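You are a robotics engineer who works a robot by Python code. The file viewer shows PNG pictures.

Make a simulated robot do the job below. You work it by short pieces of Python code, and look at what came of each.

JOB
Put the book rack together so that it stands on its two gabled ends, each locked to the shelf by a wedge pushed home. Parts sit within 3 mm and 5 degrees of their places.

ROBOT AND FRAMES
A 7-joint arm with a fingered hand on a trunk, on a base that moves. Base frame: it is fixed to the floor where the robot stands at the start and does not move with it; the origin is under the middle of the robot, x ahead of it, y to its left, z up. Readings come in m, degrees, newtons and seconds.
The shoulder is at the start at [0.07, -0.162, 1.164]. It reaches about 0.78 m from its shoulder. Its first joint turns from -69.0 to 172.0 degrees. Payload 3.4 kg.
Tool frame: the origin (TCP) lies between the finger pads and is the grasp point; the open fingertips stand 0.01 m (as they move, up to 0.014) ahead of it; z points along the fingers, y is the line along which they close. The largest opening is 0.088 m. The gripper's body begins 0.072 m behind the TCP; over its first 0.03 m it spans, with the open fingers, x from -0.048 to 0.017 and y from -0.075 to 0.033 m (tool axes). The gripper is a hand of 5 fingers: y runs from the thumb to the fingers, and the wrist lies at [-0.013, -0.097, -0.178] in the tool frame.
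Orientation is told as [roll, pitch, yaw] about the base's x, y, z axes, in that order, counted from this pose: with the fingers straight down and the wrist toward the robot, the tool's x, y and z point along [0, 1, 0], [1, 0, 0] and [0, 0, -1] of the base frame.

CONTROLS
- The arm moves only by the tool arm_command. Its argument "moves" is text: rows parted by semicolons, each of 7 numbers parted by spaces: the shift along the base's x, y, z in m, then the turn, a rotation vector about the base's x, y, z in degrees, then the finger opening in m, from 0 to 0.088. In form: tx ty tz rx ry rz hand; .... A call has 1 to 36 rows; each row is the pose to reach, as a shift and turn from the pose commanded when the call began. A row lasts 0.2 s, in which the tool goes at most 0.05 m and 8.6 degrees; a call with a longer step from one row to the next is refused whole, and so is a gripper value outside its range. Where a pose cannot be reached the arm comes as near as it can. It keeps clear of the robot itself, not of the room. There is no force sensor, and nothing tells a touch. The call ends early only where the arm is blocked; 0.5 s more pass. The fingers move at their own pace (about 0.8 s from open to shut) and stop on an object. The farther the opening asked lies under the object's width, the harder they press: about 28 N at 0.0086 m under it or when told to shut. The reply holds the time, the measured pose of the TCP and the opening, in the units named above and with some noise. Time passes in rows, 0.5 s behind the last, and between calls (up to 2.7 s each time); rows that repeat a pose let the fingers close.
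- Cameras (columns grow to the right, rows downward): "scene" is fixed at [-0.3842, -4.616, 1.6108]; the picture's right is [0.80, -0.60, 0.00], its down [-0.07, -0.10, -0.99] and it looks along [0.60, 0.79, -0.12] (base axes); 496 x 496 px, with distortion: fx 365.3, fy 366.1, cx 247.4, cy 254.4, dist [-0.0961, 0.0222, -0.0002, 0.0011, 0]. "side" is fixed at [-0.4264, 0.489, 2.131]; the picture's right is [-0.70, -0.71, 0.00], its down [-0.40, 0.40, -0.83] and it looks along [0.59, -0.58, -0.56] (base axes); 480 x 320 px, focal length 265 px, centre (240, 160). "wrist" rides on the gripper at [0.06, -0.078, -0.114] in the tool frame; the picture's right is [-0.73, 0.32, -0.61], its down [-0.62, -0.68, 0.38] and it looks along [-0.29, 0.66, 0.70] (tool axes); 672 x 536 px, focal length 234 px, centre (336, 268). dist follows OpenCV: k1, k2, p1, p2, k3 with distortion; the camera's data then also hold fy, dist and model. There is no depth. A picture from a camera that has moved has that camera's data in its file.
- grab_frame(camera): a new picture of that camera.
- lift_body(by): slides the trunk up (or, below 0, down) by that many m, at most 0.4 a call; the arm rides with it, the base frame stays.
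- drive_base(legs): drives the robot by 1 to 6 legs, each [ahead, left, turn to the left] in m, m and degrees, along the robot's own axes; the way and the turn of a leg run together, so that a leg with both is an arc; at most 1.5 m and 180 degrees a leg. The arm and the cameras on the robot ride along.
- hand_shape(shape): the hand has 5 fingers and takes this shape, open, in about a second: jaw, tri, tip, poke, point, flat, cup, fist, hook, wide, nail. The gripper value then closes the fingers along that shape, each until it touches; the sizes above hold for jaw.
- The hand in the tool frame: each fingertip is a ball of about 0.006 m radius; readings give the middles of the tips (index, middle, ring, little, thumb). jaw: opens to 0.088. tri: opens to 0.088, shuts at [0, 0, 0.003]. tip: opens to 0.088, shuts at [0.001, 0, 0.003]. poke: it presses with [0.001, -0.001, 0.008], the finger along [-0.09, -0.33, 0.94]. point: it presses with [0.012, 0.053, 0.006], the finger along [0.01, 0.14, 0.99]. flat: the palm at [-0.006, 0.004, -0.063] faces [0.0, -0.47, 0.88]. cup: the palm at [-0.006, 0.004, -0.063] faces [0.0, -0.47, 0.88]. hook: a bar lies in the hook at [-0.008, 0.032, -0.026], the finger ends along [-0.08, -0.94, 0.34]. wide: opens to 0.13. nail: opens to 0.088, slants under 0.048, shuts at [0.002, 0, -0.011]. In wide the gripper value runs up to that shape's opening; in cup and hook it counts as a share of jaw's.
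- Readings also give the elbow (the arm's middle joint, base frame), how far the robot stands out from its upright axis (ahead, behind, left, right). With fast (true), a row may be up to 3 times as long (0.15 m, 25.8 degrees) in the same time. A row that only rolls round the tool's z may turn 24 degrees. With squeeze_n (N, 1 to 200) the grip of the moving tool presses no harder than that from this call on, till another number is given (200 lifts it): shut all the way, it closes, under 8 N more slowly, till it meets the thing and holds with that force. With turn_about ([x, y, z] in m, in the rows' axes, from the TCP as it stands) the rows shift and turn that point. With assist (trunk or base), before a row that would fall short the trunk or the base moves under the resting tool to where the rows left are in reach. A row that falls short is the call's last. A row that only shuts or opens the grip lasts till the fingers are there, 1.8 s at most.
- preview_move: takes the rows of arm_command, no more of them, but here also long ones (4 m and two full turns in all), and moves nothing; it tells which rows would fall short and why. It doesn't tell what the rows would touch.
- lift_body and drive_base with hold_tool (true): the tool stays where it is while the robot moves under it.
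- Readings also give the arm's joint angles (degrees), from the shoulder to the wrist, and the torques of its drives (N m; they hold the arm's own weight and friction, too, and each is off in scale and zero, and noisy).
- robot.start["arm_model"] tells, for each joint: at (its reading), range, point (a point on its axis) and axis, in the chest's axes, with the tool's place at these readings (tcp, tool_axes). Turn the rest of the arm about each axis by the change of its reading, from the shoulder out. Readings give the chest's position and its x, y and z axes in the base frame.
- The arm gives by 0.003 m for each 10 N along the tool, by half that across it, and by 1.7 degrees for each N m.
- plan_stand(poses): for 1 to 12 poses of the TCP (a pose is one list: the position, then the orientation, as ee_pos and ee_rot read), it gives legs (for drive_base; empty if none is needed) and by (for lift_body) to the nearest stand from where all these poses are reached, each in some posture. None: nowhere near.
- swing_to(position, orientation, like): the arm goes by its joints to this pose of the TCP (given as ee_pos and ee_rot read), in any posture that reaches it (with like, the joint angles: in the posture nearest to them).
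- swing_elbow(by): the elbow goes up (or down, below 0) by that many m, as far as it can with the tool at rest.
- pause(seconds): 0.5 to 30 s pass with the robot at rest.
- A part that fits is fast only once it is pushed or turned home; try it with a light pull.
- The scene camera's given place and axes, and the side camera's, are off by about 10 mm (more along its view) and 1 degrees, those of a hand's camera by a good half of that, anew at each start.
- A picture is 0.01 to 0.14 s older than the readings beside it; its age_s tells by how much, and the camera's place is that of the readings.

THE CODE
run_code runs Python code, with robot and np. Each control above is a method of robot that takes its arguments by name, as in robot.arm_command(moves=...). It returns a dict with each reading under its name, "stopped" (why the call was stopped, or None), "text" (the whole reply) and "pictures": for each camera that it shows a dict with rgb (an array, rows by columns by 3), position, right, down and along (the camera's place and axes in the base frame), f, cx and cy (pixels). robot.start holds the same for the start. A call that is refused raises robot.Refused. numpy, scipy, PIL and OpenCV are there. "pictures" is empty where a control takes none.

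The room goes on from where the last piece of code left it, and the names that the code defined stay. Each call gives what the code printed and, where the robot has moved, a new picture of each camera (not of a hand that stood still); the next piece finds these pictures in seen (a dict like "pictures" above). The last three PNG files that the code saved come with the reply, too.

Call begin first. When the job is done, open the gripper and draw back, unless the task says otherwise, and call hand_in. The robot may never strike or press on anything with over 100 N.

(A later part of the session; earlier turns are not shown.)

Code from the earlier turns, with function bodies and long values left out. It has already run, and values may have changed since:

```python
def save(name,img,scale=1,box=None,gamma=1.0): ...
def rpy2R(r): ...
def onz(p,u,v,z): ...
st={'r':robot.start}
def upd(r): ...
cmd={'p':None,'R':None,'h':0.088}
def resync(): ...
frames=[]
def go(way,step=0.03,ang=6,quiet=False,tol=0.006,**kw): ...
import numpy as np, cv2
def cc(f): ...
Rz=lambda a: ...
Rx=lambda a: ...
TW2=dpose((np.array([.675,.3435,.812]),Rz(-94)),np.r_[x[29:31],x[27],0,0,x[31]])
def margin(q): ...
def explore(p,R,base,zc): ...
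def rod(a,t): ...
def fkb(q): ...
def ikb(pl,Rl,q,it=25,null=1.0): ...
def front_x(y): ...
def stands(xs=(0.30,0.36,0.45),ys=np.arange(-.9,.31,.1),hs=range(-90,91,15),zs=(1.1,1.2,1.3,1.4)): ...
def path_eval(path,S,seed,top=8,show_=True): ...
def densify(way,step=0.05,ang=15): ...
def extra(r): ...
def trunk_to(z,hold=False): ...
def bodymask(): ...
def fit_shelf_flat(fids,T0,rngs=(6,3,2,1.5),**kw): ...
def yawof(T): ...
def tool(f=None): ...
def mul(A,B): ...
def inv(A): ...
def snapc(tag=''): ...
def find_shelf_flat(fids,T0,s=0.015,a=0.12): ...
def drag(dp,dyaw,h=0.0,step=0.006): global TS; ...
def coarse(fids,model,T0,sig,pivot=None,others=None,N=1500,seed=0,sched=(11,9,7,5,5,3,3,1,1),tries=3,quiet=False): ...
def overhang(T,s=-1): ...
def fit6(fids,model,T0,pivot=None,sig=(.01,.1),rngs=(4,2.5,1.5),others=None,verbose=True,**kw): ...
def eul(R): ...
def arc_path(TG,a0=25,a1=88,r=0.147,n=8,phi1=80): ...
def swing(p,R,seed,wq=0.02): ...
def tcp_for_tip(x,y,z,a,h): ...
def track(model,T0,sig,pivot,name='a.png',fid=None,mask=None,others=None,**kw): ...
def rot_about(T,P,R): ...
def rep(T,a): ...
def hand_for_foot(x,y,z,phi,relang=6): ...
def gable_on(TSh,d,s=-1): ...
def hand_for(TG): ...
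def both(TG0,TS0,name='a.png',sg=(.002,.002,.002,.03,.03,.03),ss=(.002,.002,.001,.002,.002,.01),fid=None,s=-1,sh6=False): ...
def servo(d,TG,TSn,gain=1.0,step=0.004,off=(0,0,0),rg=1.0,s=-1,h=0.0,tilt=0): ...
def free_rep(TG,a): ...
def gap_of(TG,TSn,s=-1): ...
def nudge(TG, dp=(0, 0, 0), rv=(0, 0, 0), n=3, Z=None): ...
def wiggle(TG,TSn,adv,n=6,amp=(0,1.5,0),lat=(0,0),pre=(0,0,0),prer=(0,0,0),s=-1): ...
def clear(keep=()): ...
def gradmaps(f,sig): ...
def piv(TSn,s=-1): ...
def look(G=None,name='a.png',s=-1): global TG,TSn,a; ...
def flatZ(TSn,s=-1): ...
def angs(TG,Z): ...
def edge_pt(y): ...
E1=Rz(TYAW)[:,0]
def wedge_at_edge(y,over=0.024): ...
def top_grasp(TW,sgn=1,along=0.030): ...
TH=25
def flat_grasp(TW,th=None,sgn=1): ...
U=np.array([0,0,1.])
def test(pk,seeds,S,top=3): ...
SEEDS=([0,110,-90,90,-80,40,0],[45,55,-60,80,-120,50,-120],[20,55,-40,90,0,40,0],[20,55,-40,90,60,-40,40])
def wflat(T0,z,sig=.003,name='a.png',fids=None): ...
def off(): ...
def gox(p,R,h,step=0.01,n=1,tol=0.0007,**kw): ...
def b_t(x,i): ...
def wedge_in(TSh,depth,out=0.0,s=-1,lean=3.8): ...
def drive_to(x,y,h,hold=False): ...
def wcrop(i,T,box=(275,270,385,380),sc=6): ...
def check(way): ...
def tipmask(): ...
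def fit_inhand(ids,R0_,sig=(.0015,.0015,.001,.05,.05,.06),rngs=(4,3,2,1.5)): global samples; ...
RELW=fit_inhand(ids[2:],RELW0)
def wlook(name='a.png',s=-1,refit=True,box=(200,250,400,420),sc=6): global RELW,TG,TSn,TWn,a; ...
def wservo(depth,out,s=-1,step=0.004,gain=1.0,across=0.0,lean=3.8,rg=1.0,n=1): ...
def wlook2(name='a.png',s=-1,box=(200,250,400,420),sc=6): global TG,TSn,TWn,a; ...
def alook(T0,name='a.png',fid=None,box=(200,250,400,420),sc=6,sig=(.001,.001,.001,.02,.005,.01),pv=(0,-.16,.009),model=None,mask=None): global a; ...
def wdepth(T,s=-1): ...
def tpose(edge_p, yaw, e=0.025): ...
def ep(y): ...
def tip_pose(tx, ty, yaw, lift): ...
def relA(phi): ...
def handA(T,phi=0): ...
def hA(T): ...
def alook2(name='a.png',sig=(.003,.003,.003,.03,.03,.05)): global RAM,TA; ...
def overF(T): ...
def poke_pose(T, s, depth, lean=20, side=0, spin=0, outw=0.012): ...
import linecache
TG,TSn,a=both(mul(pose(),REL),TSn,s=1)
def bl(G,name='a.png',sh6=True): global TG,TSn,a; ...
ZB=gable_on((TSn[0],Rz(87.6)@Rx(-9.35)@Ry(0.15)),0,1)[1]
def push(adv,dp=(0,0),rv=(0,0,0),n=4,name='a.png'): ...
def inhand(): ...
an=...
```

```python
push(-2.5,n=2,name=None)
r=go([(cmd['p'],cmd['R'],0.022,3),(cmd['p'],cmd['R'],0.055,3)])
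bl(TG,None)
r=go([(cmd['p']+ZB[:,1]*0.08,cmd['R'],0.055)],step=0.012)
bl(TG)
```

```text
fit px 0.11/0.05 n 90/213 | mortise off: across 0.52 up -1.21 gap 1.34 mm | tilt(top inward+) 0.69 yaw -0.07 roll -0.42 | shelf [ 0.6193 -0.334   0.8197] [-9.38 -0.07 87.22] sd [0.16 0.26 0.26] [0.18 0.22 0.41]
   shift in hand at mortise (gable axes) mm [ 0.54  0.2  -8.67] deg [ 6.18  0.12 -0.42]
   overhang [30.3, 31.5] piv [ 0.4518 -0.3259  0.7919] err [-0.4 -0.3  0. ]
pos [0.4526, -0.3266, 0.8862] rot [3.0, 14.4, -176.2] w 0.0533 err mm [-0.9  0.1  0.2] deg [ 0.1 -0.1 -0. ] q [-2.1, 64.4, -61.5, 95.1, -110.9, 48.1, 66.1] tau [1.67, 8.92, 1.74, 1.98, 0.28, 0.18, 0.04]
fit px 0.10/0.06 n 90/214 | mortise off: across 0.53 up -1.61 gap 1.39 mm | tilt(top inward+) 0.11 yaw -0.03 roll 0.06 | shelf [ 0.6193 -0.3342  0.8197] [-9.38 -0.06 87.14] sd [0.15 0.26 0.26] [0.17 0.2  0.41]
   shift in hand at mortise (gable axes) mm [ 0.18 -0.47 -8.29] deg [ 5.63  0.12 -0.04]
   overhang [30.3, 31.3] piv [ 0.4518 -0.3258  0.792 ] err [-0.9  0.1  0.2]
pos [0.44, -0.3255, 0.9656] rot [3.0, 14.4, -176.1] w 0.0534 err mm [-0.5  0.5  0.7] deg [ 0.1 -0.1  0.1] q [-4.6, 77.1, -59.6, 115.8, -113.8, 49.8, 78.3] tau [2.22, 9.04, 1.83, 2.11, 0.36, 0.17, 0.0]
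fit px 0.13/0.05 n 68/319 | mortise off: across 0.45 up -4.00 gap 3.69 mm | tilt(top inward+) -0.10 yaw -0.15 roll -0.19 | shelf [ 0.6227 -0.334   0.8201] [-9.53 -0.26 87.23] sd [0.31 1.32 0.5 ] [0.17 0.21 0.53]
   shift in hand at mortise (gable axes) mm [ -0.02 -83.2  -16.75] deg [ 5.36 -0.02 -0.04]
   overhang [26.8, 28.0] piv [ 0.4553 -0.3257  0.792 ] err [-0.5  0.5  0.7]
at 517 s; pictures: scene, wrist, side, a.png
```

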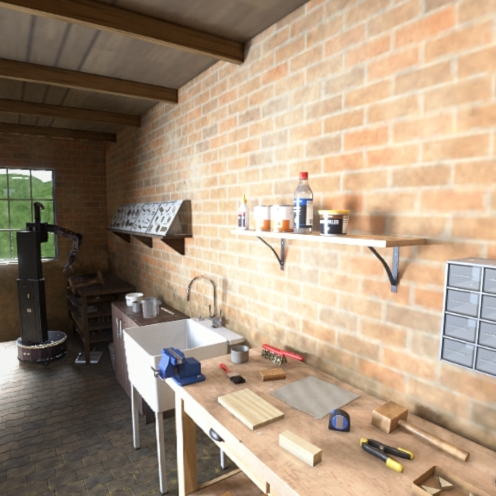

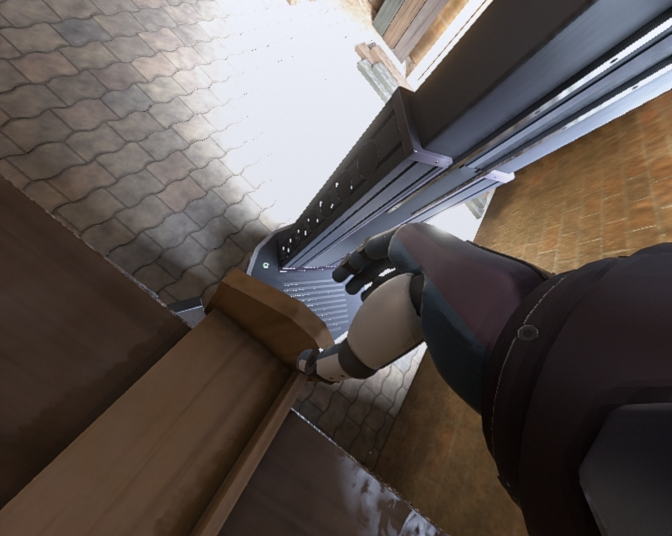

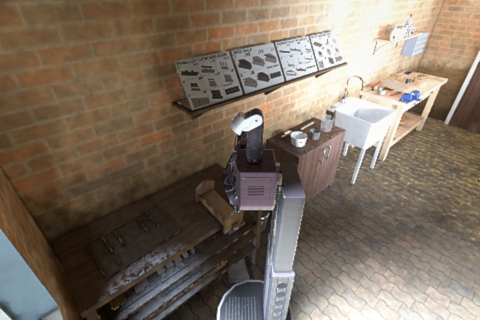

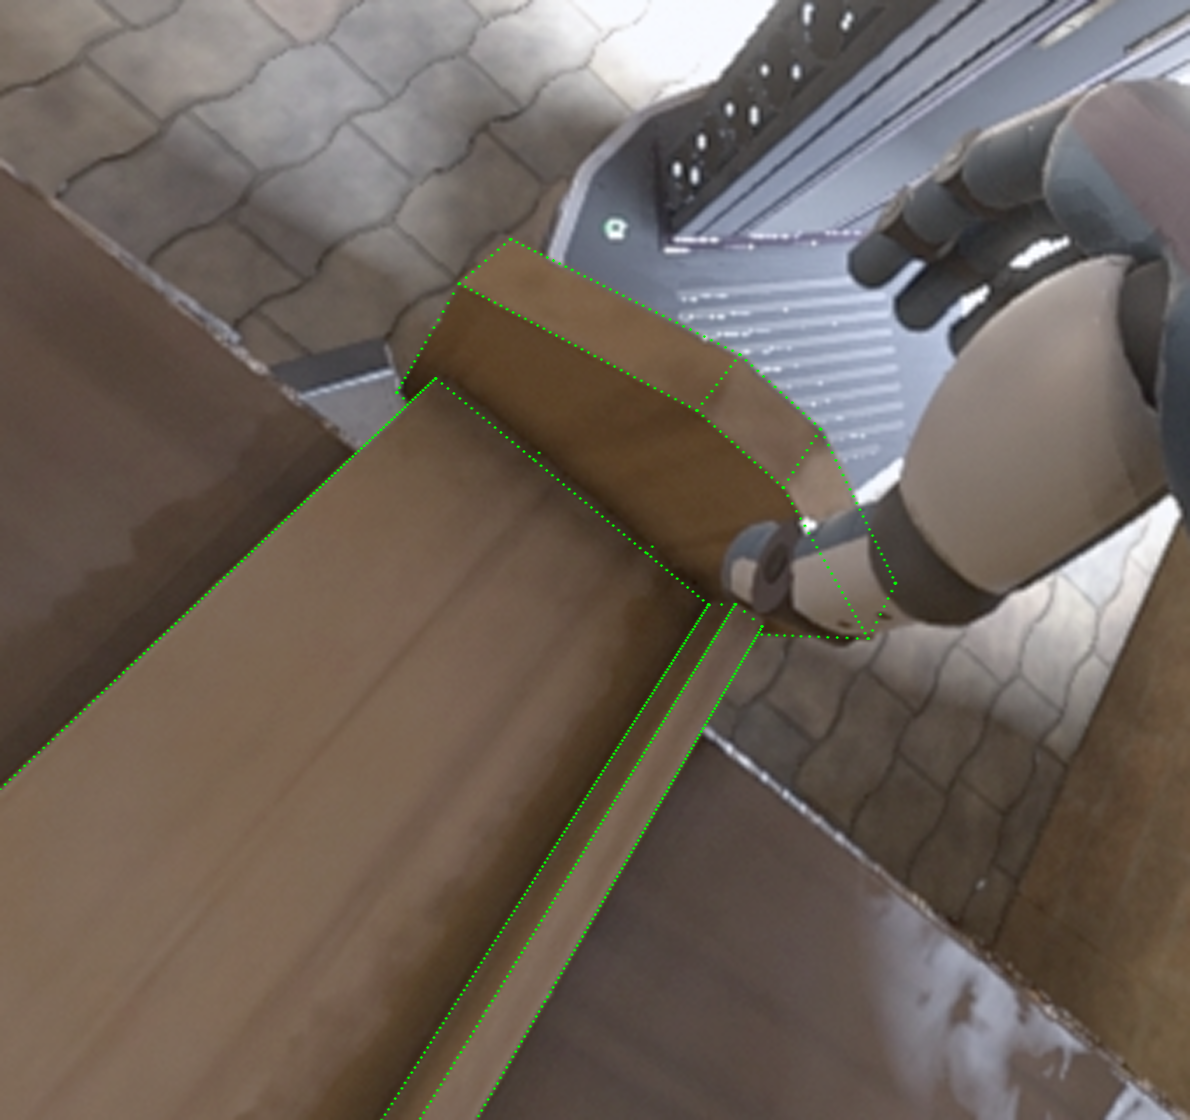

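```python
TT=(np.array([0.6193,-0.3342,0.8197]),Rz(87.2)@Rx(-9.4));TGB=gable_on(TT,0.001,1)
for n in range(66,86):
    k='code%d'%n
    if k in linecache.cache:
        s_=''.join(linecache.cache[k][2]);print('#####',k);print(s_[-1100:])
```

```text
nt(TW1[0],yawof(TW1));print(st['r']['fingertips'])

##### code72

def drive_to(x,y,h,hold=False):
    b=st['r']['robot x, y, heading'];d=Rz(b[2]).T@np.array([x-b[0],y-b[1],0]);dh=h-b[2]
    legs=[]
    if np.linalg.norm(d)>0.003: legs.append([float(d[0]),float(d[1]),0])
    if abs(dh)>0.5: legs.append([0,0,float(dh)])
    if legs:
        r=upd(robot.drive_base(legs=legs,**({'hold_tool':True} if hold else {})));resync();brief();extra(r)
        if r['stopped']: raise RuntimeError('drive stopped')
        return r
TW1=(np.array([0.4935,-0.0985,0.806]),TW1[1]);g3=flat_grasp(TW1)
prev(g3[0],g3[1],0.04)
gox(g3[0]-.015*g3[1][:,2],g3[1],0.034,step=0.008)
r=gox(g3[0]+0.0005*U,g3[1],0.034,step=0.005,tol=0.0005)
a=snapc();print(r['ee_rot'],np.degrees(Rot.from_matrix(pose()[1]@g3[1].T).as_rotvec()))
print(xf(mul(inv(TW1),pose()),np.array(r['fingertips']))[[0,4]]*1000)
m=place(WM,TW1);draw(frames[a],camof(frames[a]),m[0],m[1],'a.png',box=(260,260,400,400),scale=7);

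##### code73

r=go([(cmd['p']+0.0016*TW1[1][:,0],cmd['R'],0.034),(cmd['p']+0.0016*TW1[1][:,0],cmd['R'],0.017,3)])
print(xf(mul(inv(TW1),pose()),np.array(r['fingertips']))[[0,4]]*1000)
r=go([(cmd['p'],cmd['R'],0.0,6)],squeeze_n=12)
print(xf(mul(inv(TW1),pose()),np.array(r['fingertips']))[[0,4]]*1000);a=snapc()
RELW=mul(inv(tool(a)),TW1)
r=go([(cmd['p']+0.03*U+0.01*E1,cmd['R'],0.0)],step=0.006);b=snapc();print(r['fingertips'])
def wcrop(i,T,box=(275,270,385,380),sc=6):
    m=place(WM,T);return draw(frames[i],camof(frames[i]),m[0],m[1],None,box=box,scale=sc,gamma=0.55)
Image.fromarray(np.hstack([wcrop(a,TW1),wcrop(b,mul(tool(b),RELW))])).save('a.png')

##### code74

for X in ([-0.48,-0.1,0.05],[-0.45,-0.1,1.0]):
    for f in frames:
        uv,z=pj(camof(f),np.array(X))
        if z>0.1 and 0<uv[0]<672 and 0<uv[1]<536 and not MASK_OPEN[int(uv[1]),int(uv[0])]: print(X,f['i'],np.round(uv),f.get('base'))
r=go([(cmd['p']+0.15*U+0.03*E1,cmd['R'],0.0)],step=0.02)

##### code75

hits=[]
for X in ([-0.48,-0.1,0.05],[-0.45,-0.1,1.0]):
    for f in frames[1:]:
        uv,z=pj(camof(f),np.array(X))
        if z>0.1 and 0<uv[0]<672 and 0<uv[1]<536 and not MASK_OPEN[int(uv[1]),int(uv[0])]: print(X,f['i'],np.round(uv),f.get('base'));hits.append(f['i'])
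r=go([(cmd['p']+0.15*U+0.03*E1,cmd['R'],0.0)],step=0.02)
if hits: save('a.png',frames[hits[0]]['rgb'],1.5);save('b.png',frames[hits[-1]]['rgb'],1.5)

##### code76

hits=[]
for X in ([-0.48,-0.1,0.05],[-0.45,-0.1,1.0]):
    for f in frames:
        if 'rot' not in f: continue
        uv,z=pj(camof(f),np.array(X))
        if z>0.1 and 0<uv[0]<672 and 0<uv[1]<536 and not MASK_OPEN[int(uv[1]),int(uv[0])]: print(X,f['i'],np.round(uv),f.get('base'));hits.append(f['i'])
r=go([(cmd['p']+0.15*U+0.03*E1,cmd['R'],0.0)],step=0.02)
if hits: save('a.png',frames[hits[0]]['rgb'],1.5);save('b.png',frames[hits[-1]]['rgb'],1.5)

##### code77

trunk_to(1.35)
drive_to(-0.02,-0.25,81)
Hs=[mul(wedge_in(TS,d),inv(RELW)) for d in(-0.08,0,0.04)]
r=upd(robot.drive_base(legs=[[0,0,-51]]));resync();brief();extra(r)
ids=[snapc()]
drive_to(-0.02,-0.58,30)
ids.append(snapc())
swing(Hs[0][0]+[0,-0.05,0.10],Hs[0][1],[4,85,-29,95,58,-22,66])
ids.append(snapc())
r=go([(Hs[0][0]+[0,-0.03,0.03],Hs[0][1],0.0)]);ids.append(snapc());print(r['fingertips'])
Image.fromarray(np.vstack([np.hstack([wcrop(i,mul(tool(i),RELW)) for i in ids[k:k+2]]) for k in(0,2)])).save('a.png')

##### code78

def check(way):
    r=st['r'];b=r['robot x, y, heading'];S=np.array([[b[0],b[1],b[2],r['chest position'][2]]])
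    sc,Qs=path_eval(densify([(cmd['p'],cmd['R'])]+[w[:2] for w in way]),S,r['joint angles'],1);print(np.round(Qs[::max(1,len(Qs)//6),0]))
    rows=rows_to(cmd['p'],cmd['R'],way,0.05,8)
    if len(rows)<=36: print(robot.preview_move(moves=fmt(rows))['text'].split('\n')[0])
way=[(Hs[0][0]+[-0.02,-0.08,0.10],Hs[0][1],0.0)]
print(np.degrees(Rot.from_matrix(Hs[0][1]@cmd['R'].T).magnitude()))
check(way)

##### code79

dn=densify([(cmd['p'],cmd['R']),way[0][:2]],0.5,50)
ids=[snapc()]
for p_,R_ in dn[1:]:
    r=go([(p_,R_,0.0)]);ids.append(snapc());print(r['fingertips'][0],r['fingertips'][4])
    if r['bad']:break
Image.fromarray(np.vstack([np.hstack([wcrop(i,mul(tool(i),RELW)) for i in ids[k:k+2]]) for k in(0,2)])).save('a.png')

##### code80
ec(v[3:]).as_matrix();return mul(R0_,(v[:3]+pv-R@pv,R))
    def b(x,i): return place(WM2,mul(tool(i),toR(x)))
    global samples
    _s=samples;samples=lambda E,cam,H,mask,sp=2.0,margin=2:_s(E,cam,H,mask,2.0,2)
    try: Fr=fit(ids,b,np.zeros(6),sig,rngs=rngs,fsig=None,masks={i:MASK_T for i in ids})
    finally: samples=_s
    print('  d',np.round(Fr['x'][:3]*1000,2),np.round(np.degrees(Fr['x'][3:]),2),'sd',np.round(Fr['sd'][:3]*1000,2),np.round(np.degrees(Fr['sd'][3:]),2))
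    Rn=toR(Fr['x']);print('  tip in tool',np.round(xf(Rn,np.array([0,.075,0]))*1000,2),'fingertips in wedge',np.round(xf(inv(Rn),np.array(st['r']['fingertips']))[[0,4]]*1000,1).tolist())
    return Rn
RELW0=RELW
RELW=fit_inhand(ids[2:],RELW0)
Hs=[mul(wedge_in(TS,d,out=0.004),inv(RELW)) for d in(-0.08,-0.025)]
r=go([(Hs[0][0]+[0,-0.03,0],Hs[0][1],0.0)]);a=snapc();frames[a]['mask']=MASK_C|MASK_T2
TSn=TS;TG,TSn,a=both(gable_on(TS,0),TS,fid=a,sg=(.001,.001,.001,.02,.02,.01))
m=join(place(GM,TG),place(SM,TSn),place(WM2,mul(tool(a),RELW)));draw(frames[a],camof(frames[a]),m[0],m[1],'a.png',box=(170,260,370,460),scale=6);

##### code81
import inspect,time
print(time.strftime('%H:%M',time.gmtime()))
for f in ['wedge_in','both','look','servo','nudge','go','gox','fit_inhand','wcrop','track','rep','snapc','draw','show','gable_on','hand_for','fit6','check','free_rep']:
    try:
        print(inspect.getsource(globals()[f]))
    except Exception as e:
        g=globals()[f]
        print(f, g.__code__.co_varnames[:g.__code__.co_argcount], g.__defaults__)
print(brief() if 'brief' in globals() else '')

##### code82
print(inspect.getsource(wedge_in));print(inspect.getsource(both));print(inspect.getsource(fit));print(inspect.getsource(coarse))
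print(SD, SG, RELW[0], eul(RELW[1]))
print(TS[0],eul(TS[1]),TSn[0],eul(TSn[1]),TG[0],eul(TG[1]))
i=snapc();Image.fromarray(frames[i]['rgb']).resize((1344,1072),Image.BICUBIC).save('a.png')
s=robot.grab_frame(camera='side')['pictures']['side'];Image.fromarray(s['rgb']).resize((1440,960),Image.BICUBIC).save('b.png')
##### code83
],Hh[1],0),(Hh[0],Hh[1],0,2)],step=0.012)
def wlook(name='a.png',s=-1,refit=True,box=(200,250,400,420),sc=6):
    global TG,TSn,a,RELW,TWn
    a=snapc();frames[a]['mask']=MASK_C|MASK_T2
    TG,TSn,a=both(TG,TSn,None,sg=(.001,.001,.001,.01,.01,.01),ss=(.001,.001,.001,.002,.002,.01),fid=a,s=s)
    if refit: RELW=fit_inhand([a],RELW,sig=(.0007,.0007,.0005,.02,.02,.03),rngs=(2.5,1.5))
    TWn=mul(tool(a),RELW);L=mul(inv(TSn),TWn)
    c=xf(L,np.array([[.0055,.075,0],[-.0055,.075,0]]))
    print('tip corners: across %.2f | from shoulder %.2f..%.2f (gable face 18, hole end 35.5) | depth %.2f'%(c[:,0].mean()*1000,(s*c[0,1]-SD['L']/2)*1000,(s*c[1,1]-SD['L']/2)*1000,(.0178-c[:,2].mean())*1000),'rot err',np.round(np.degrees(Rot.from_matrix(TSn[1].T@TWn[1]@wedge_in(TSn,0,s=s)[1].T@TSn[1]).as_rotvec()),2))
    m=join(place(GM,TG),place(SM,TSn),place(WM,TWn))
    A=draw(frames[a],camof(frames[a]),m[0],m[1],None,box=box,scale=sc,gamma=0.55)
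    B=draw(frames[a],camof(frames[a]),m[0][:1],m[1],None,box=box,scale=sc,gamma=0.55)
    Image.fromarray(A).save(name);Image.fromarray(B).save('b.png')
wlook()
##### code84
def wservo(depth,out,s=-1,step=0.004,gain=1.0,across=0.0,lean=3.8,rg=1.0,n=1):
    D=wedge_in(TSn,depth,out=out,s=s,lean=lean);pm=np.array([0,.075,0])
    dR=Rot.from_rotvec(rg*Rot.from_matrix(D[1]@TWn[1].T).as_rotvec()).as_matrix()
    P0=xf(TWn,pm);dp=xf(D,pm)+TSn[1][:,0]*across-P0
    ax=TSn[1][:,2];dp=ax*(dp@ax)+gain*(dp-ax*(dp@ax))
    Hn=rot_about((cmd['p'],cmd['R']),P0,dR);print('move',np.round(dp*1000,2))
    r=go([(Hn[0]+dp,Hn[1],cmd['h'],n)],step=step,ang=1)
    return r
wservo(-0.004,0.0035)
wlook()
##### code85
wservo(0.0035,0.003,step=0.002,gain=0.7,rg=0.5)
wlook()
at 517 s; pictures: none, as the robot has not moved
```

```python
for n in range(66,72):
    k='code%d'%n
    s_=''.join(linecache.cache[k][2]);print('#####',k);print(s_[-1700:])
print(TW2[0],yawof(TW2),TH)
```

```text
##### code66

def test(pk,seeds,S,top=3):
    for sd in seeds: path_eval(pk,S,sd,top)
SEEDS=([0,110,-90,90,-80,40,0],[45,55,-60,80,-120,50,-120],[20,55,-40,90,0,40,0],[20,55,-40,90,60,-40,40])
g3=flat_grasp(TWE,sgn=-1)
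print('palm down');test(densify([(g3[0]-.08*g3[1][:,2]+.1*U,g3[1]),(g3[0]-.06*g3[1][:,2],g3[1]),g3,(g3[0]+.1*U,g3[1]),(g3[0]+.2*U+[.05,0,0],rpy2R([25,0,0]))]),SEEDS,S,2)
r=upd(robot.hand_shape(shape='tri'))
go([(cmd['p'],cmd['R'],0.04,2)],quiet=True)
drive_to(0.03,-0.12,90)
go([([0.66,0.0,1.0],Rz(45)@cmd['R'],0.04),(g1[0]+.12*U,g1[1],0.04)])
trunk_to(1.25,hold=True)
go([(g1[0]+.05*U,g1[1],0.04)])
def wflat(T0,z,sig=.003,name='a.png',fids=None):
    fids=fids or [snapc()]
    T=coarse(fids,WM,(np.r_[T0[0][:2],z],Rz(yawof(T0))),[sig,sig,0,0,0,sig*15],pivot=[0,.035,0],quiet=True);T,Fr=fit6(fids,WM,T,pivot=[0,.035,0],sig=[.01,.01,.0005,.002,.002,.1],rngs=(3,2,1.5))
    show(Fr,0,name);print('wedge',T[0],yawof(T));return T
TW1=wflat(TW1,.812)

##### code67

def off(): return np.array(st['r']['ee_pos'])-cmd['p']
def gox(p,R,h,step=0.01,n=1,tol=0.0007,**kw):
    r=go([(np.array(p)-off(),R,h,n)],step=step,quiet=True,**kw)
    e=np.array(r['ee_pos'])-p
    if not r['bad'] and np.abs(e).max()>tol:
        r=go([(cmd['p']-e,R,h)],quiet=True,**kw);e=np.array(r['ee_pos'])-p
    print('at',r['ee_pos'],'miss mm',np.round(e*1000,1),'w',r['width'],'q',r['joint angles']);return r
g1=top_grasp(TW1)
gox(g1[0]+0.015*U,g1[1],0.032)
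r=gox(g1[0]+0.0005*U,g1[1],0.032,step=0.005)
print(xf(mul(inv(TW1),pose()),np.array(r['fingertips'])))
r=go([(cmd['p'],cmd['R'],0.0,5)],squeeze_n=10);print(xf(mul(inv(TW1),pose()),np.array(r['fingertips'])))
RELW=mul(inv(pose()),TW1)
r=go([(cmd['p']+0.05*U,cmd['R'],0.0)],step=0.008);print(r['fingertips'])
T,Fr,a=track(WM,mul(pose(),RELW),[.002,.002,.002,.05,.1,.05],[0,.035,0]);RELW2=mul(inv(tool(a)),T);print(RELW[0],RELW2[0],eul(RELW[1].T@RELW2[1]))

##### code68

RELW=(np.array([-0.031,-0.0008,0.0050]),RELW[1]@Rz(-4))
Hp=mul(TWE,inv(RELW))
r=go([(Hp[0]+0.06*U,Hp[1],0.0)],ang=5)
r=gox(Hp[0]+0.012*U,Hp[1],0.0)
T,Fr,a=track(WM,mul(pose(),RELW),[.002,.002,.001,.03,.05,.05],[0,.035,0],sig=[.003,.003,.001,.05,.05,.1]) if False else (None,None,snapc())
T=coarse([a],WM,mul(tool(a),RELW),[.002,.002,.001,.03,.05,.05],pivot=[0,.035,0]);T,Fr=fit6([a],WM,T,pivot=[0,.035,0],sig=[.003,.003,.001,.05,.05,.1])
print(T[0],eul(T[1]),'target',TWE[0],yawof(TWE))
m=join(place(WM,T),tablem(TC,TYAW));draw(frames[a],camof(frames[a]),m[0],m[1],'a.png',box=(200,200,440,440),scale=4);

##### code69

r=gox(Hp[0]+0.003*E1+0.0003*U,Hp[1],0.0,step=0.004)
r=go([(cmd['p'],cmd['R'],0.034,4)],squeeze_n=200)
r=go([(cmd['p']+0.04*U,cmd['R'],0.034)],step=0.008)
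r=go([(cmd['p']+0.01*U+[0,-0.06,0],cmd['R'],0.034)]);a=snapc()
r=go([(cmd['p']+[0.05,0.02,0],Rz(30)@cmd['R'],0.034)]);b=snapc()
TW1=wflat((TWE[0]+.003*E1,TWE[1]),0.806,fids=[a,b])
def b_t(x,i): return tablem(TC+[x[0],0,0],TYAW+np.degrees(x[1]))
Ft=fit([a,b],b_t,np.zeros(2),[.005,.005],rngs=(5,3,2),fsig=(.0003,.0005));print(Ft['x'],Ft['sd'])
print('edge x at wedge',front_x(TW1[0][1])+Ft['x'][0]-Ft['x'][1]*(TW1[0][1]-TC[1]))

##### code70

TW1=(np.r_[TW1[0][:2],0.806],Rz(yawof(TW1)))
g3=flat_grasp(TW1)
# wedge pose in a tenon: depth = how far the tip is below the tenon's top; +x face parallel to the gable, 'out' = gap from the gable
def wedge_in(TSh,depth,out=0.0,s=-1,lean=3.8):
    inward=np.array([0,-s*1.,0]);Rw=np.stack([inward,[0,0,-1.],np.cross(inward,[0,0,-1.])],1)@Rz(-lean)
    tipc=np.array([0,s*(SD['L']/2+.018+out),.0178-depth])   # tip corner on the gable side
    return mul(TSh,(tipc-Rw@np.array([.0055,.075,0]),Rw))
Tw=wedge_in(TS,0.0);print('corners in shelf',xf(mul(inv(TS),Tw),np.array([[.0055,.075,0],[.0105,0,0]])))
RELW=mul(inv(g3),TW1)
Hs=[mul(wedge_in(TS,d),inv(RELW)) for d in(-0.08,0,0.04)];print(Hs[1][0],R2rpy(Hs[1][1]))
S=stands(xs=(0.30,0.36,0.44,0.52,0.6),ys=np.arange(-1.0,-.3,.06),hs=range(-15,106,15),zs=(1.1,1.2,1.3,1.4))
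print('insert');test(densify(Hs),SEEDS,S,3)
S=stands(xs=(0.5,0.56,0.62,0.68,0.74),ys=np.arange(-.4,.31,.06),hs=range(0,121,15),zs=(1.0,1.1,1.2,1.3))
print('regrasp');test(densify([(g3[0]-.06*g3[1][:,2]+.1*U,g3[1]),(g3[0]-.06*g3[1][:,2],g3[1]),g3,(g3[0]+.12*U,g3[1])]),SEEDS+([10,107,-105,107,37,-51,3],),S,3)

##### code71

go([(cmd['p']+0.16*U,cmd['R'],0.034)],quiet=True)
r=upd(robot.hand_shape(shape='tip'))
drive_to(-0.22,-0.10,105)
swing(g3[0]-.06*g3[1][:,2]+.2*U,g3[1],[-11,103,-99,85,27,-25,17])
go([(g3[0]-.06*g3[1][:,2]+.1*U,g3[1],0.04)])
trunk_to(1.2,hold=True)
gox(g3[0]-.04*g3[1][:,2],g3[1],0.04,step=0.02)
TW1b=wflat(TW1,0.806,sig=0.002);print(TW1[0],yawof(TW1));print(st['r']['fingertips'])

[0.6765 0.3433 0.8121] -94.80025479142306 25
at 517 s; pictures: none, as the robot has not moved
```

```python
TWE=wedge_at_edge(-0.10);g1=top_grasp(TW2);g2=top_grasp(TWE);g3=flat_grasp((TWE[0]+.003*E1,TWE[1]))
S=stands(xs=(0.32,0.38,0.44,0.5,0.56),ys=np.arange(-.2,.29,.08),hs=range(30,91,15),zs=(1.15,1.25,1.35))
print('pick');test(densify([(g1[0]+.12*U,g1[1]),g1]),[SEEDS[0],st['r']['joint angles']],S,3)
print('pick+place');test(densify([(g1[0]+.12*U,g1[1]),g1,(g1[0]+.06*U,g1[1]),(g2[0]+.06*U,g2[1]),g2]),[SEEDS[0]],S,3)
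S=np.array([[x,y,h,z] for x in(-0.13,-0.08,-0.02) for y in np.arange(-.3,.29,.05) for h in range(0,91,10) for z in(1.0,1.1,1.2,1.3)])
print('regrasp');test(densify([(g3[0]-.06*g3[1][:,2]+.1*U,g3[1]),(g3[0]-.06*g3[1][:,2],g3[1]),g3,(g3[0]+.12*U,g3[1])]),([-11,103,-99,85,27,-25,17],[10,107,-105,107,37,-51,3],SEEDS[2]),S,3)
Hw=[mul(wedge_in(TT,d,s=1),inv(RELW)) for d in(-0.06,0.055)]
S=stands(xs=(0.31,0.37,0.43,0.5),ys=np.arange(0,.31,.05),hs=range(-60,31,15),zs=(1.2,1.3,1.4))
print('insert');test(densify(Hw),[SEEDS[3],SEEDS[2]],S,4)
```

```text
pick
[ 0.22  0.28 90.    1.25] margin 27 elbow z 1.24 [-11. 118. -66. 113. -72.  48.  -3.] [-16.  94. -57.  96. -86.  54.   5.]
[ 0.22  0.28 90.    1.35] margin 25 elbow z 1.24 [ -7.  98. -66. 100. -85.  54.   5.] [  2.  74. -74.  73. -90.  55.  -0.]
[ 0.16  0.28 90.    1.25] margin 24 elbow z 1.23 [-13. 115. -66.  98. -63.  51. -18.] [-16.  92. -56.  81. -78.  57. -11.]
[ 0.22  0.28 90.    1.25] margin 27 elbow z 1.24 [-12. 118. -65. 113. -72.  48.  -3.] [-16.  94. -57.  96. -86.  54.   5.]
[ 0.22  0.28 90.    1.35] margin 25 elbow z 1.24 [-10.  98. -63. 100. -85.  53.   5.] [  1.  74. -72.  73. -90.  56.  -0.]
[ 0.16  0.28 90.    1.25] margin 24 elbow z 1.23 [-15. 115. -65.  98. -62.  51. -19.] [-16.  92. -55.  81. -78.  57. -11.]
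pick+place
[ 0.1   0.28 90.    1.25] margin 16 elbow z 1.12 [-17. 110. -63.  80. -56.  57. -32.] [ -40.   59. -112.   66.  -73.  -24.   -5.]
[ 0.16  0.28 90.    1.15] margin 16 elbow z 1.06 [ -9. 131. -71. 104. -52.  55. -30.] [ -44.   67. -118.   93.  -54.  -43.  -30.]
[ 0.09  0.2  90.    1.15] margin 13 elbow z 1.11 [-30. 126. -53.  77. -37.  67. -42.] [ -36.   84. -115.  100.  -61.  -28.  -28.]
regrasp
[-0.13  0.15 90.    1.3 ] margin 24 elbow z 1.12 [ -22.   78. -103.   90.    0.  -57.   45.] [ -29.   78. -102.   79.   -6.  -46.   53.]
[-0.13  0.25 60.    1.3 ] margin 24 elbow z 1.14 [ -7.  88. -91.  91.  -8. -57.  10.] [-12.  90. -87.  80. -10. -44.  13.]
[-0.13  0.25 60.    1.2 ] margin 24 elbow z 1.15 [ -4. 106. -96. 109. -11. -56.  12.] [ -7. 108. -94.  97. -13. -43.  17.]
[-0.13  0.15 90.    1.3 ] margin 24 elbow z 1.12 [ -22.   78. -103.   90.    0.  -57.   45.] [ -29.   78. -102.   79.   -6.  -46.   53.]
[-0.13  0.25 60.    1.3 ] margin 24 elbow z 1.14 [ -4.  88. -95.  91.  -8. -57.  11.] [-11.  90. -88.  80. -10. -44.  13.]
[-0.13  0.25 60.    1.2 ] margin 24 elbow z 1.15 [   1.  107. -100.  109.  -11.  -56.   10.] [ -6. 108. -95.  97. -13. -43.  17.]
[-0.13  0.25 50.    1.3 ] margin 23 elbow z 1.14 [  17.   88. -101.   94.   -6.  -58.   -9.] [  5.  90. -84.  83.  -4. -45. -12.]
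[-0.13  0.25 50.    1.2 ] margin 23 elbow z 1.15 [ 22. 107. -98. 112.  -3. -56. -18.] [ 10. 108. -86. 100.  -0. -43. -17.]
[-0.13  0.25 40.    1.3 ] margin 23 elbow z 1.13 [ -2.  84. -64.  95.  -4. -58. -31.] [  1.  85. -62.  85.   0. -47. -37.]
insert
[  0.23   0.3  -30.     1.3 ] margin 40 elbow z 1.06 [-10.  55.  -3.  96.  13. -41. 106.] [  2.  40. -10.  70.   1. -24. 102.]
[  0.17   0.3  -15.     1.3 ] margin 39 elbow z 1.06 [-25.  51.  18.  95.  13. -42. 106.] [ -8.  38.   7.  68.   1. -25. 102.]
[  0.23   0.3  -45.     1.3 ] margin 36 elbow z 1.06 [ 17.  45. -26.  90.  14. -45.  94.] [ 21.  31. -29.  61.   3. -24.  96.]
[  0.11   0.3  -15.     1.3 ] margin 36 elbow z 1.06 [-10.  54.   3.  89.  10. -45. 111.] [  5.  38.  -3.  59.  -3. -27. 108.]
[  0.23   0.3  -30.     1.3 ] margin 28 elbow z 1.02 [ -1.  23.  28.  96.  19. -53.  54.] [  2.  24.  15.  70.  16. -27.  59.]
[  0.23   0.3  -45.     1.3 ] margin 25 elbow z 1.03 [ 12.  21.   6.  90.  14. -52.  57.] [ 17.  20.  -6.  61.  11. -26.  64.]
[  0.17   0.3  -15.     1.3 ] margin 24 elbow z 1.01 [ -2.  19.  46.  95.  17. -54.  49.] [ -0.  21.  35.  68.  15. -28.  54.]
[  0.22   0.25 -30.     1.3 ] margin 24 elbow z 1.01 [ -7.  19.  26. 107.  14. -55.  60.] [ -5.  20.  14.  82.   6. -31.  69.]
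at 517 s; pictures: none, as the robot has not moved
```

```python
r=go([(np.array([0.50,-0.33,1.08]),Rz(30)@cmd['R'],0.05)],step=0.03)
way=[(np.array([0.58,-0.25,1.10]),rpy2R([0,0,-90]),0.05),(np.array([0.6,-0.15,1.10]),rpy2R([0,0,-10]),0.05)]
check(way)
```

```text
pos [0.4991, -0.3303, 1.0805] rot [3.0, 14.4, -146.0] w 0.0486 err mm [-0.9 -0.3  0.5] deg [ 0.1 -0.   0.2] q [3.1, 94.5, -53.5, 129.8, -103.7, 65.3, 51.7] tau [2.23, 9.99, 2.36, 1.75, 0.26, 0.16, 0.07]
[ 0.13 -0.2  45.1   1.45] margin -99 elbow z 1.42 [  -6.   94.  -45.  129. -103.   65.   51.] [   8.   86.  -49.  126. -104.   81.   40.]
[[  -6.   94.  -45.  129. -103.   65.   51.]
 [   8.   86.  -49.  126. -104.   81.   40.]]
would fall short: row 11, 12, 13, 14, 15, 16, 17, 18 (row 11: joint 1, 2 at its end (1 is at the shoulder); short by 0.011 m and 8.0 degrees; another posture of the arm reaches the last pose; with assist the robot looks for a place from which the rows are in reach)
at 519 s; pictures: scene, wrist, side
```

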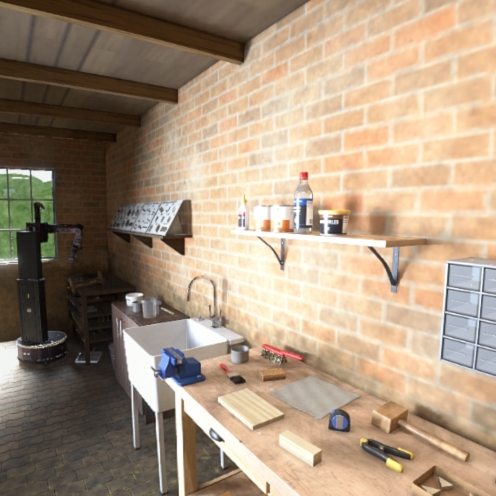

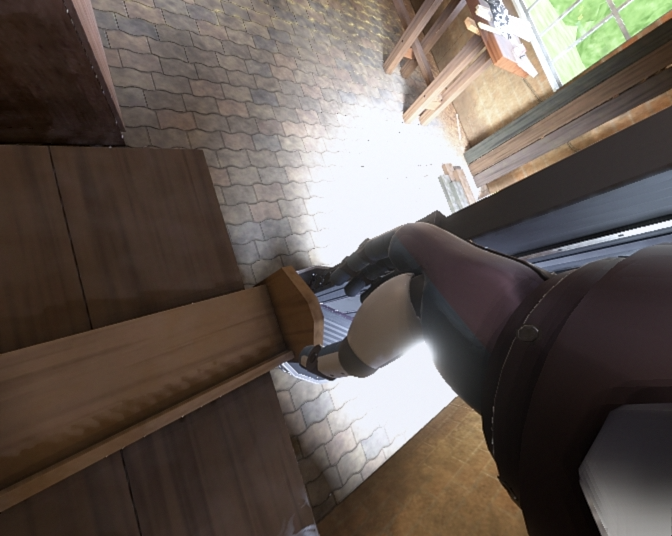

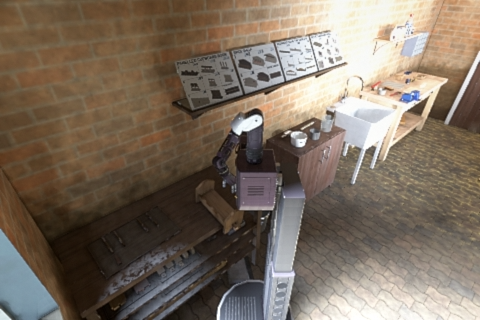

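```python
i=snapc();f=cc(i)
save('a.png',frames[i]['rgb'],4,(260,340,500,536),1.0)
for u,v in[(322,518),(360,483),(400,448),(430,421),(455,399)]: print((u,v),np.round(onz(f,u,v,0.0),3))
for u,v in[(445,180),(455,208),(480,198)]: print((u,v),np.round(onz(f,u,v,0.0),3))
sd=robot.grab_frame(camera='side')['pictures']['side'];save('b.png',sd['rgb'],3,(0,100,300,320),0.6)
```

```text
(322, 518) [0.395 0.629 0.   ]
(360, 483) [0.169 0.641 0.   ]
(400, 448) [-0.123  0.664  0.   ]
(430, 421) [-0.398  0.682  0.   ]
(455, 399) [-0.674  0.703  0.   ]
(445, 180) [-1.653 -0.869  0.   ]
(455, 208) [-1.618 -0.585  0.   ]
(480, 198) [-2.119 -0.613  0.   ]
at 519 s; pictures: a.png, b.png
```

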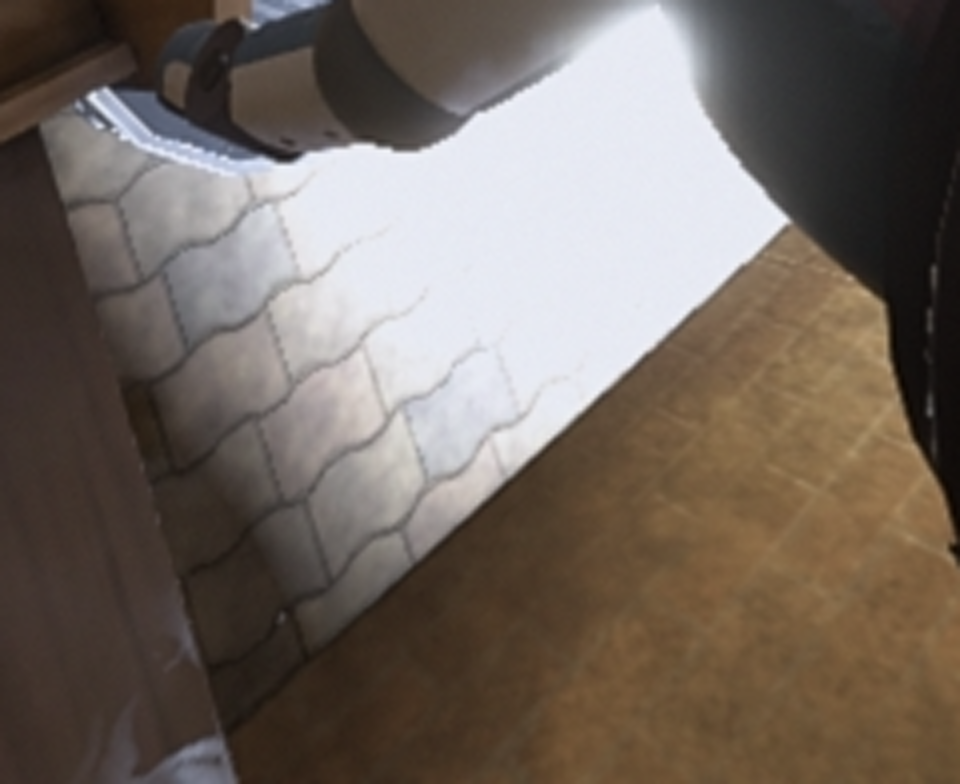

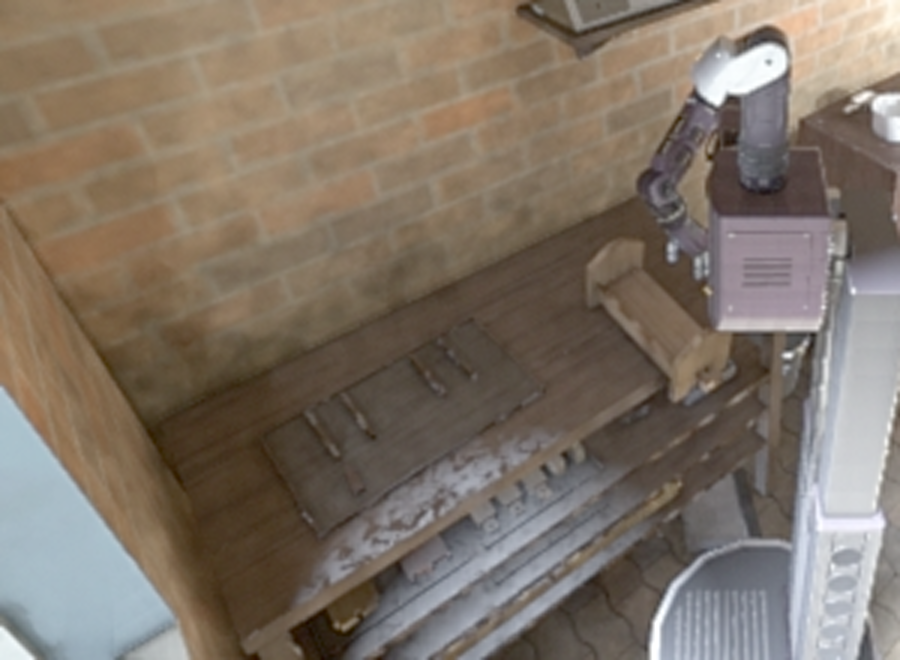

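```python
for ye in(0.0,0.1):
    TWE=wedge_at_edge(ye);g1=top_grasp(TW2,-1);g2=top_grasp(TWE,-1);g3=flat_grasp((TWE[0]+.003*E1,TWE[1]))
    S=stands(xs=(0.32,0.38,0.44,0.5,0.56),ys=np.arange(-.3,.21,.08),hs=range(15,91,15),zs=(1.15,1.25,1.35))
    print(ye,'pick+place');test(densify([(g1[0]+.12*U,g1[1]),g1,(g1[0]+.06*U,g1[1]),(g2[0]+.06*U,g2[1]),g2],0.08),[SEEDS[0],SEEDS[2],SEEDS[3]],S,2)
    S=np.array([[x,y,h,z] for x in(-0.12,-0.07) for y in np.arange(0,.29,.04) for h in range(30,91,10) for z in(1.2,1.3)])
    print('regrasp');test(densify([(g3[0]-.06*g3[1][:,2]+.1*U,g3[1]),(g3[0]-.06*g3[1][:,2],g3[1]),g3,(g3[0]+.12*U,g3[1])]),([-11,103,-99,85,27,-25,17],),S,3)
```

```text
0.0 pick+place
[ 0.09  0.18 45.    1.25] margin 31 elbow z 1.11 [ 56.  59. -64.  72. -82.  50. 140.] [  36.   94. -113.   92.   30.   31.   20.]
[ 0.09  0.18 60.    1.25] margin 24 elbow z 1.13 [ 31.  81. -49.  80. -69.  41. 136.] [   8.   92. -116.   86.   66.   55.   -4.]
[ 0.09  0.18 30.    1.15] margin 31 elbow z 1.09 [  98.   39. -114.   66.  -50.   45.  135.] [  63.  100. -103.  107.  -48.   34.   94.]
[ 0.09  0.18 45.    1.25] margin 28 elbow z 1.14 [  84.   60. -111.   72.  -54.   35.  131.] [  42.   94. -119.   92.   28.   30.   21.]
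[ 0.21  0.18 30.    1.35] margin 30 elbow z 1.14 [ 50.  41. -75.  84.  74. -39. -20.] [  25.   73. -108.   91.   50.   20.  -11.]
[ 0.15  0.1  60.    1.35] margin 26 elbow z 1.15 [ 31.  63. -52.  76.  89. -34. -30.] [-24.  75. -69.  86.  71.  36. -17.]
regrasp
[-0.12  0.24 90.    1.3 ] margin 23 elbow z 1.12 [ -21.   79. -102.   92.    1.  -58.   43.] [ -27.   79. -101.   81.   -4.  -47.   51.]
[-0.12  0.2  90.    1.3 ] margin 22 elbow z 1.14 [ -16.   82. -100.   97.    6.  -59.   35.] [-23.  84. -99.  87.   1. -48.  42.]
[-0.12  0.28 80.    1.3 ] margin 21 elbow z 1.13 [ -17.   82. -100.   93.   -2.  -60.   34.] [-23.  84. -98.  82.  -7. -48.  40.]
0.1 pick+place
[ 0.09  0.18 45.    1.25] margin 31 elbow z 1.11 [ 56.  59. -64.  72. -82.  50. 140.] [  48.   90. -113.  102.   19.   12.   34.]
[ 0.2  -0.06 90.    1.35] margin 25 elbow z 1.18 [  67.   80. -118.   75.  -44.    4.  142.] [-17.  71. -70. 102. -57. -43. 134.]
[ 0.09  0.18 45.    1.25] margin 29 elbow z 1.14 [  84.   60. -111.   72.  -54.   35.  131.] [  53.   90. -118.  102.   19.   12.   34.]
[ 0.21  0.1  45.    1.35] margin 27 elbow z 1.16 [ 64.  49. -99.  83.  76. -23.  -2.] [-10.  64. -57. 103. -13. -10.  51.]
[ 0.21  0.18 30.    1.35] margin 31 elbow z 1.14 [ 50.  41. -75.  84.  74. -39. -20.] [ 10.  66. -78.  99.  33.  -2.   2.]
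[ 0.21  0.1  45.    1.35] margin 27 elbow z 1.14 [ 45.  48. -68.  83.  69. -38. -11.] [-13.  63. -53. 103.  -4. -10.  40.]
regrasp
[-0.12  0.28 90.    1.3 ] margin 22 elbow z 1.14 [-14.  84. -99.  98.   9. -59.  31.] [-21.  85. -98.  88.   4. -47.  37.]
[-0.12  0.28 90.    1.2 ] margin 21 elbow z 1.14 [ -16.  101. -102.  115.    1.  -59.   37.] [ -21.  101. -105.  104.   -6.  -48.   46.]
[-0.12  0.24 90.    1.3 ] margin 20 elbow z 1.15 [-10.  86. -96. 100.  14. -61.  23.] [-16.  89. -95.  92.  10. -49.  27.]
at 519 s; pictures: none, as the robot has not moved
```

```python
drive_to(0.09,0.03,45)
r=upd(robot.hand_shape(shape='tri'));resync()
r=go([(cmd['p']+[0.04,0.02,0.03],cmd['R'],0.04,3)])
g1=top_grasp(TW2,-1)
swing(g1[0]+[0,-0.13,0.33],g1[1],[56,70,-64,85,-82,50,140])
i=snapc();save('a.png',frames[i]['rgb'],2,(0,0,672,536),0.7)
```

```text
t 520.9 pos [0.4606, -0.0933, 1.0804] rot [3.1, 14.4, -146.1] w 0.0486 stopped None 
  q [3.1, 94.3, -53.5, 129.8, -103.9, 65.3, 52.0] tau [2.4, 10.35, 2.17, 1.42, 0.34, 0.17, 0.01] elbow [0.4814, -0.2357, 1.4574] base [0.0877, 0.0332, 45.4]
pos [0.5012, -0.0739, 1.109] rot [3.1, 14.3, -146.1] w 0.0399 err mm [ 0.8  0.3 -0.1] deg [-0.1  0.1  0.1] q [8.2, 93.9, -46.7, 125.7, -94.9, 74.3, 46.0] tau [2.83, 9.6, 3.07, 1.43, 0.13, 0.17, 0.08]
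ik [ 61.  58. -70.  70. -80.  49. 141.] [0.] elbow [ 0.5446 -0.0839  1.3734]
t 525.8 pos [0.7066, 0.2109, 1.1458] rot [0.1, -0.1, 85.1] w 0.0404 stopped None 
  q [60.5, 57.9, -68.7, 71.6, -81.5, 49.7, 142.6] tau [10.3, 4.83, 4.86, 1.45, 0.23, -0.43, 0.09] elbow [0.5465, -0.087, 1.3715] base [0.0877, 0.0333, 45.4]
at 526 s; pictures: scene, wrist, side, a.png
```

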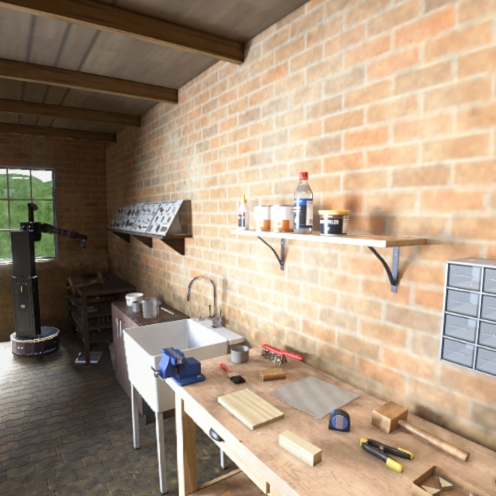

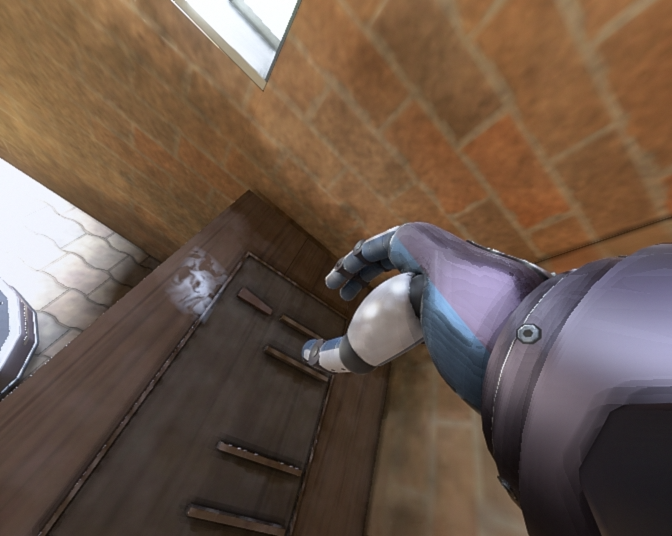

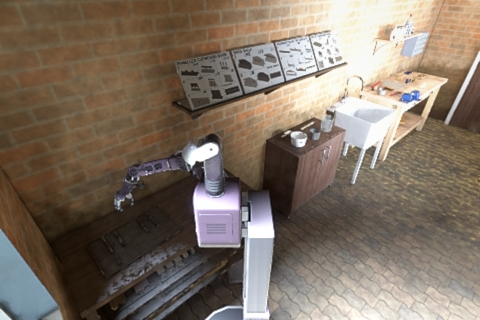

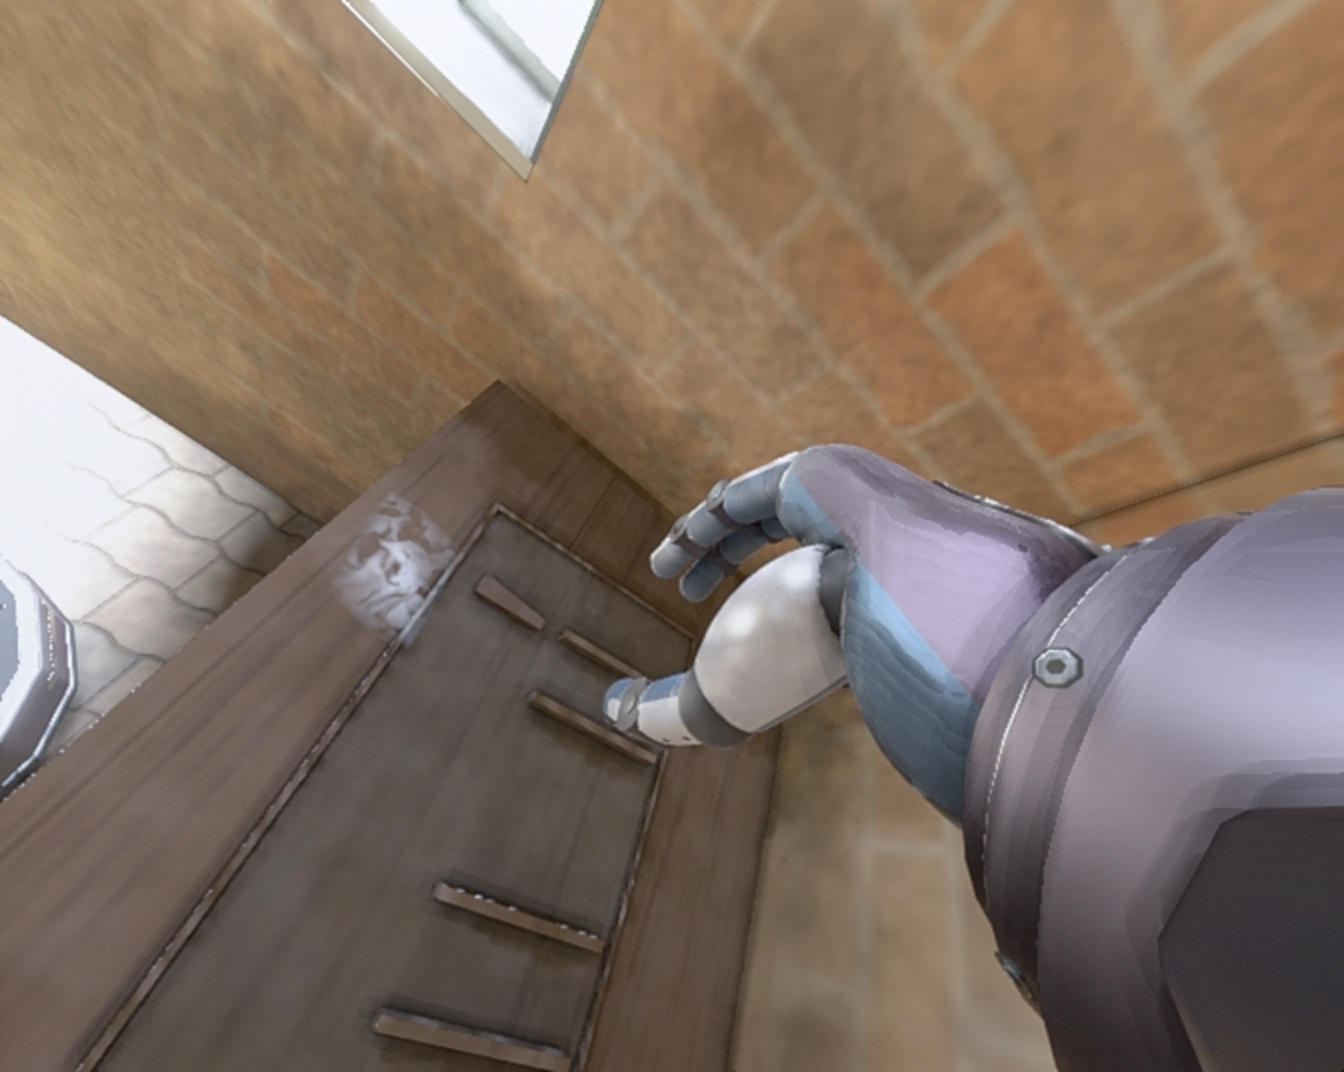

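```python
drive_to(0.09,0.165,45)
trunk_to(1.25)
r=go([(g1[0]+.05*U,g1[1],0.04)],step=0.02)
TW2=wflat(TW2,.812)
```

```text
t 527.8 pos [0.7095, 0.343, 1.1473] rot [0.1, -0.1, 85.1] w 0.0404 stopped None 
  q [60.5, 57.9, -68.7, 71.6, -81.4, 49.8, 142.5] tau [10.4, 4.7, 5.2, 0.97, 0.34, -0.39, 0.02] elbow [0.5467, 0.045, 1.3693] base [0.0906, 0.1616, 45.4]
t 530.9 pos [0.7073, 0.3427, 0.9432] rot [0.1, 0.0, 85.1] w 0.0404 stopped None 
  q [60.1, 57.6, -68.5, 71.2, -81.5, 49.6, 142.3] tau [10.36, 4.15, 4.83, 0.93, 0.25, -0.44, 0.02] elbow [0.5456, 0.0454, 1.169] base [0.0907, 0.1616, 45.4]
pos [0.7083, 0.3392, 0.8659] rot [0.1, -0.1, 85.1] w 0.0404 err mm [ 1.9 -1.6 -0.2] deg [ 0.1  0.1 -0.1] q [52.3, 51.4, -67.4, 60.3, -77.6, 43.5, 131.1] tau [11.4, 5.81, 4.18, 1.62, 0.24, -0.36, 0.1]
fit n [44] mad px [0.17]
  sd mm [0.31 0.24 0.49] deg [0.11 0.11 0.69]
wedge [0.6769 0.3435 0.8119] -94.04982009484323
at 532 s; pictures: scene, wrist, side, a.png
```

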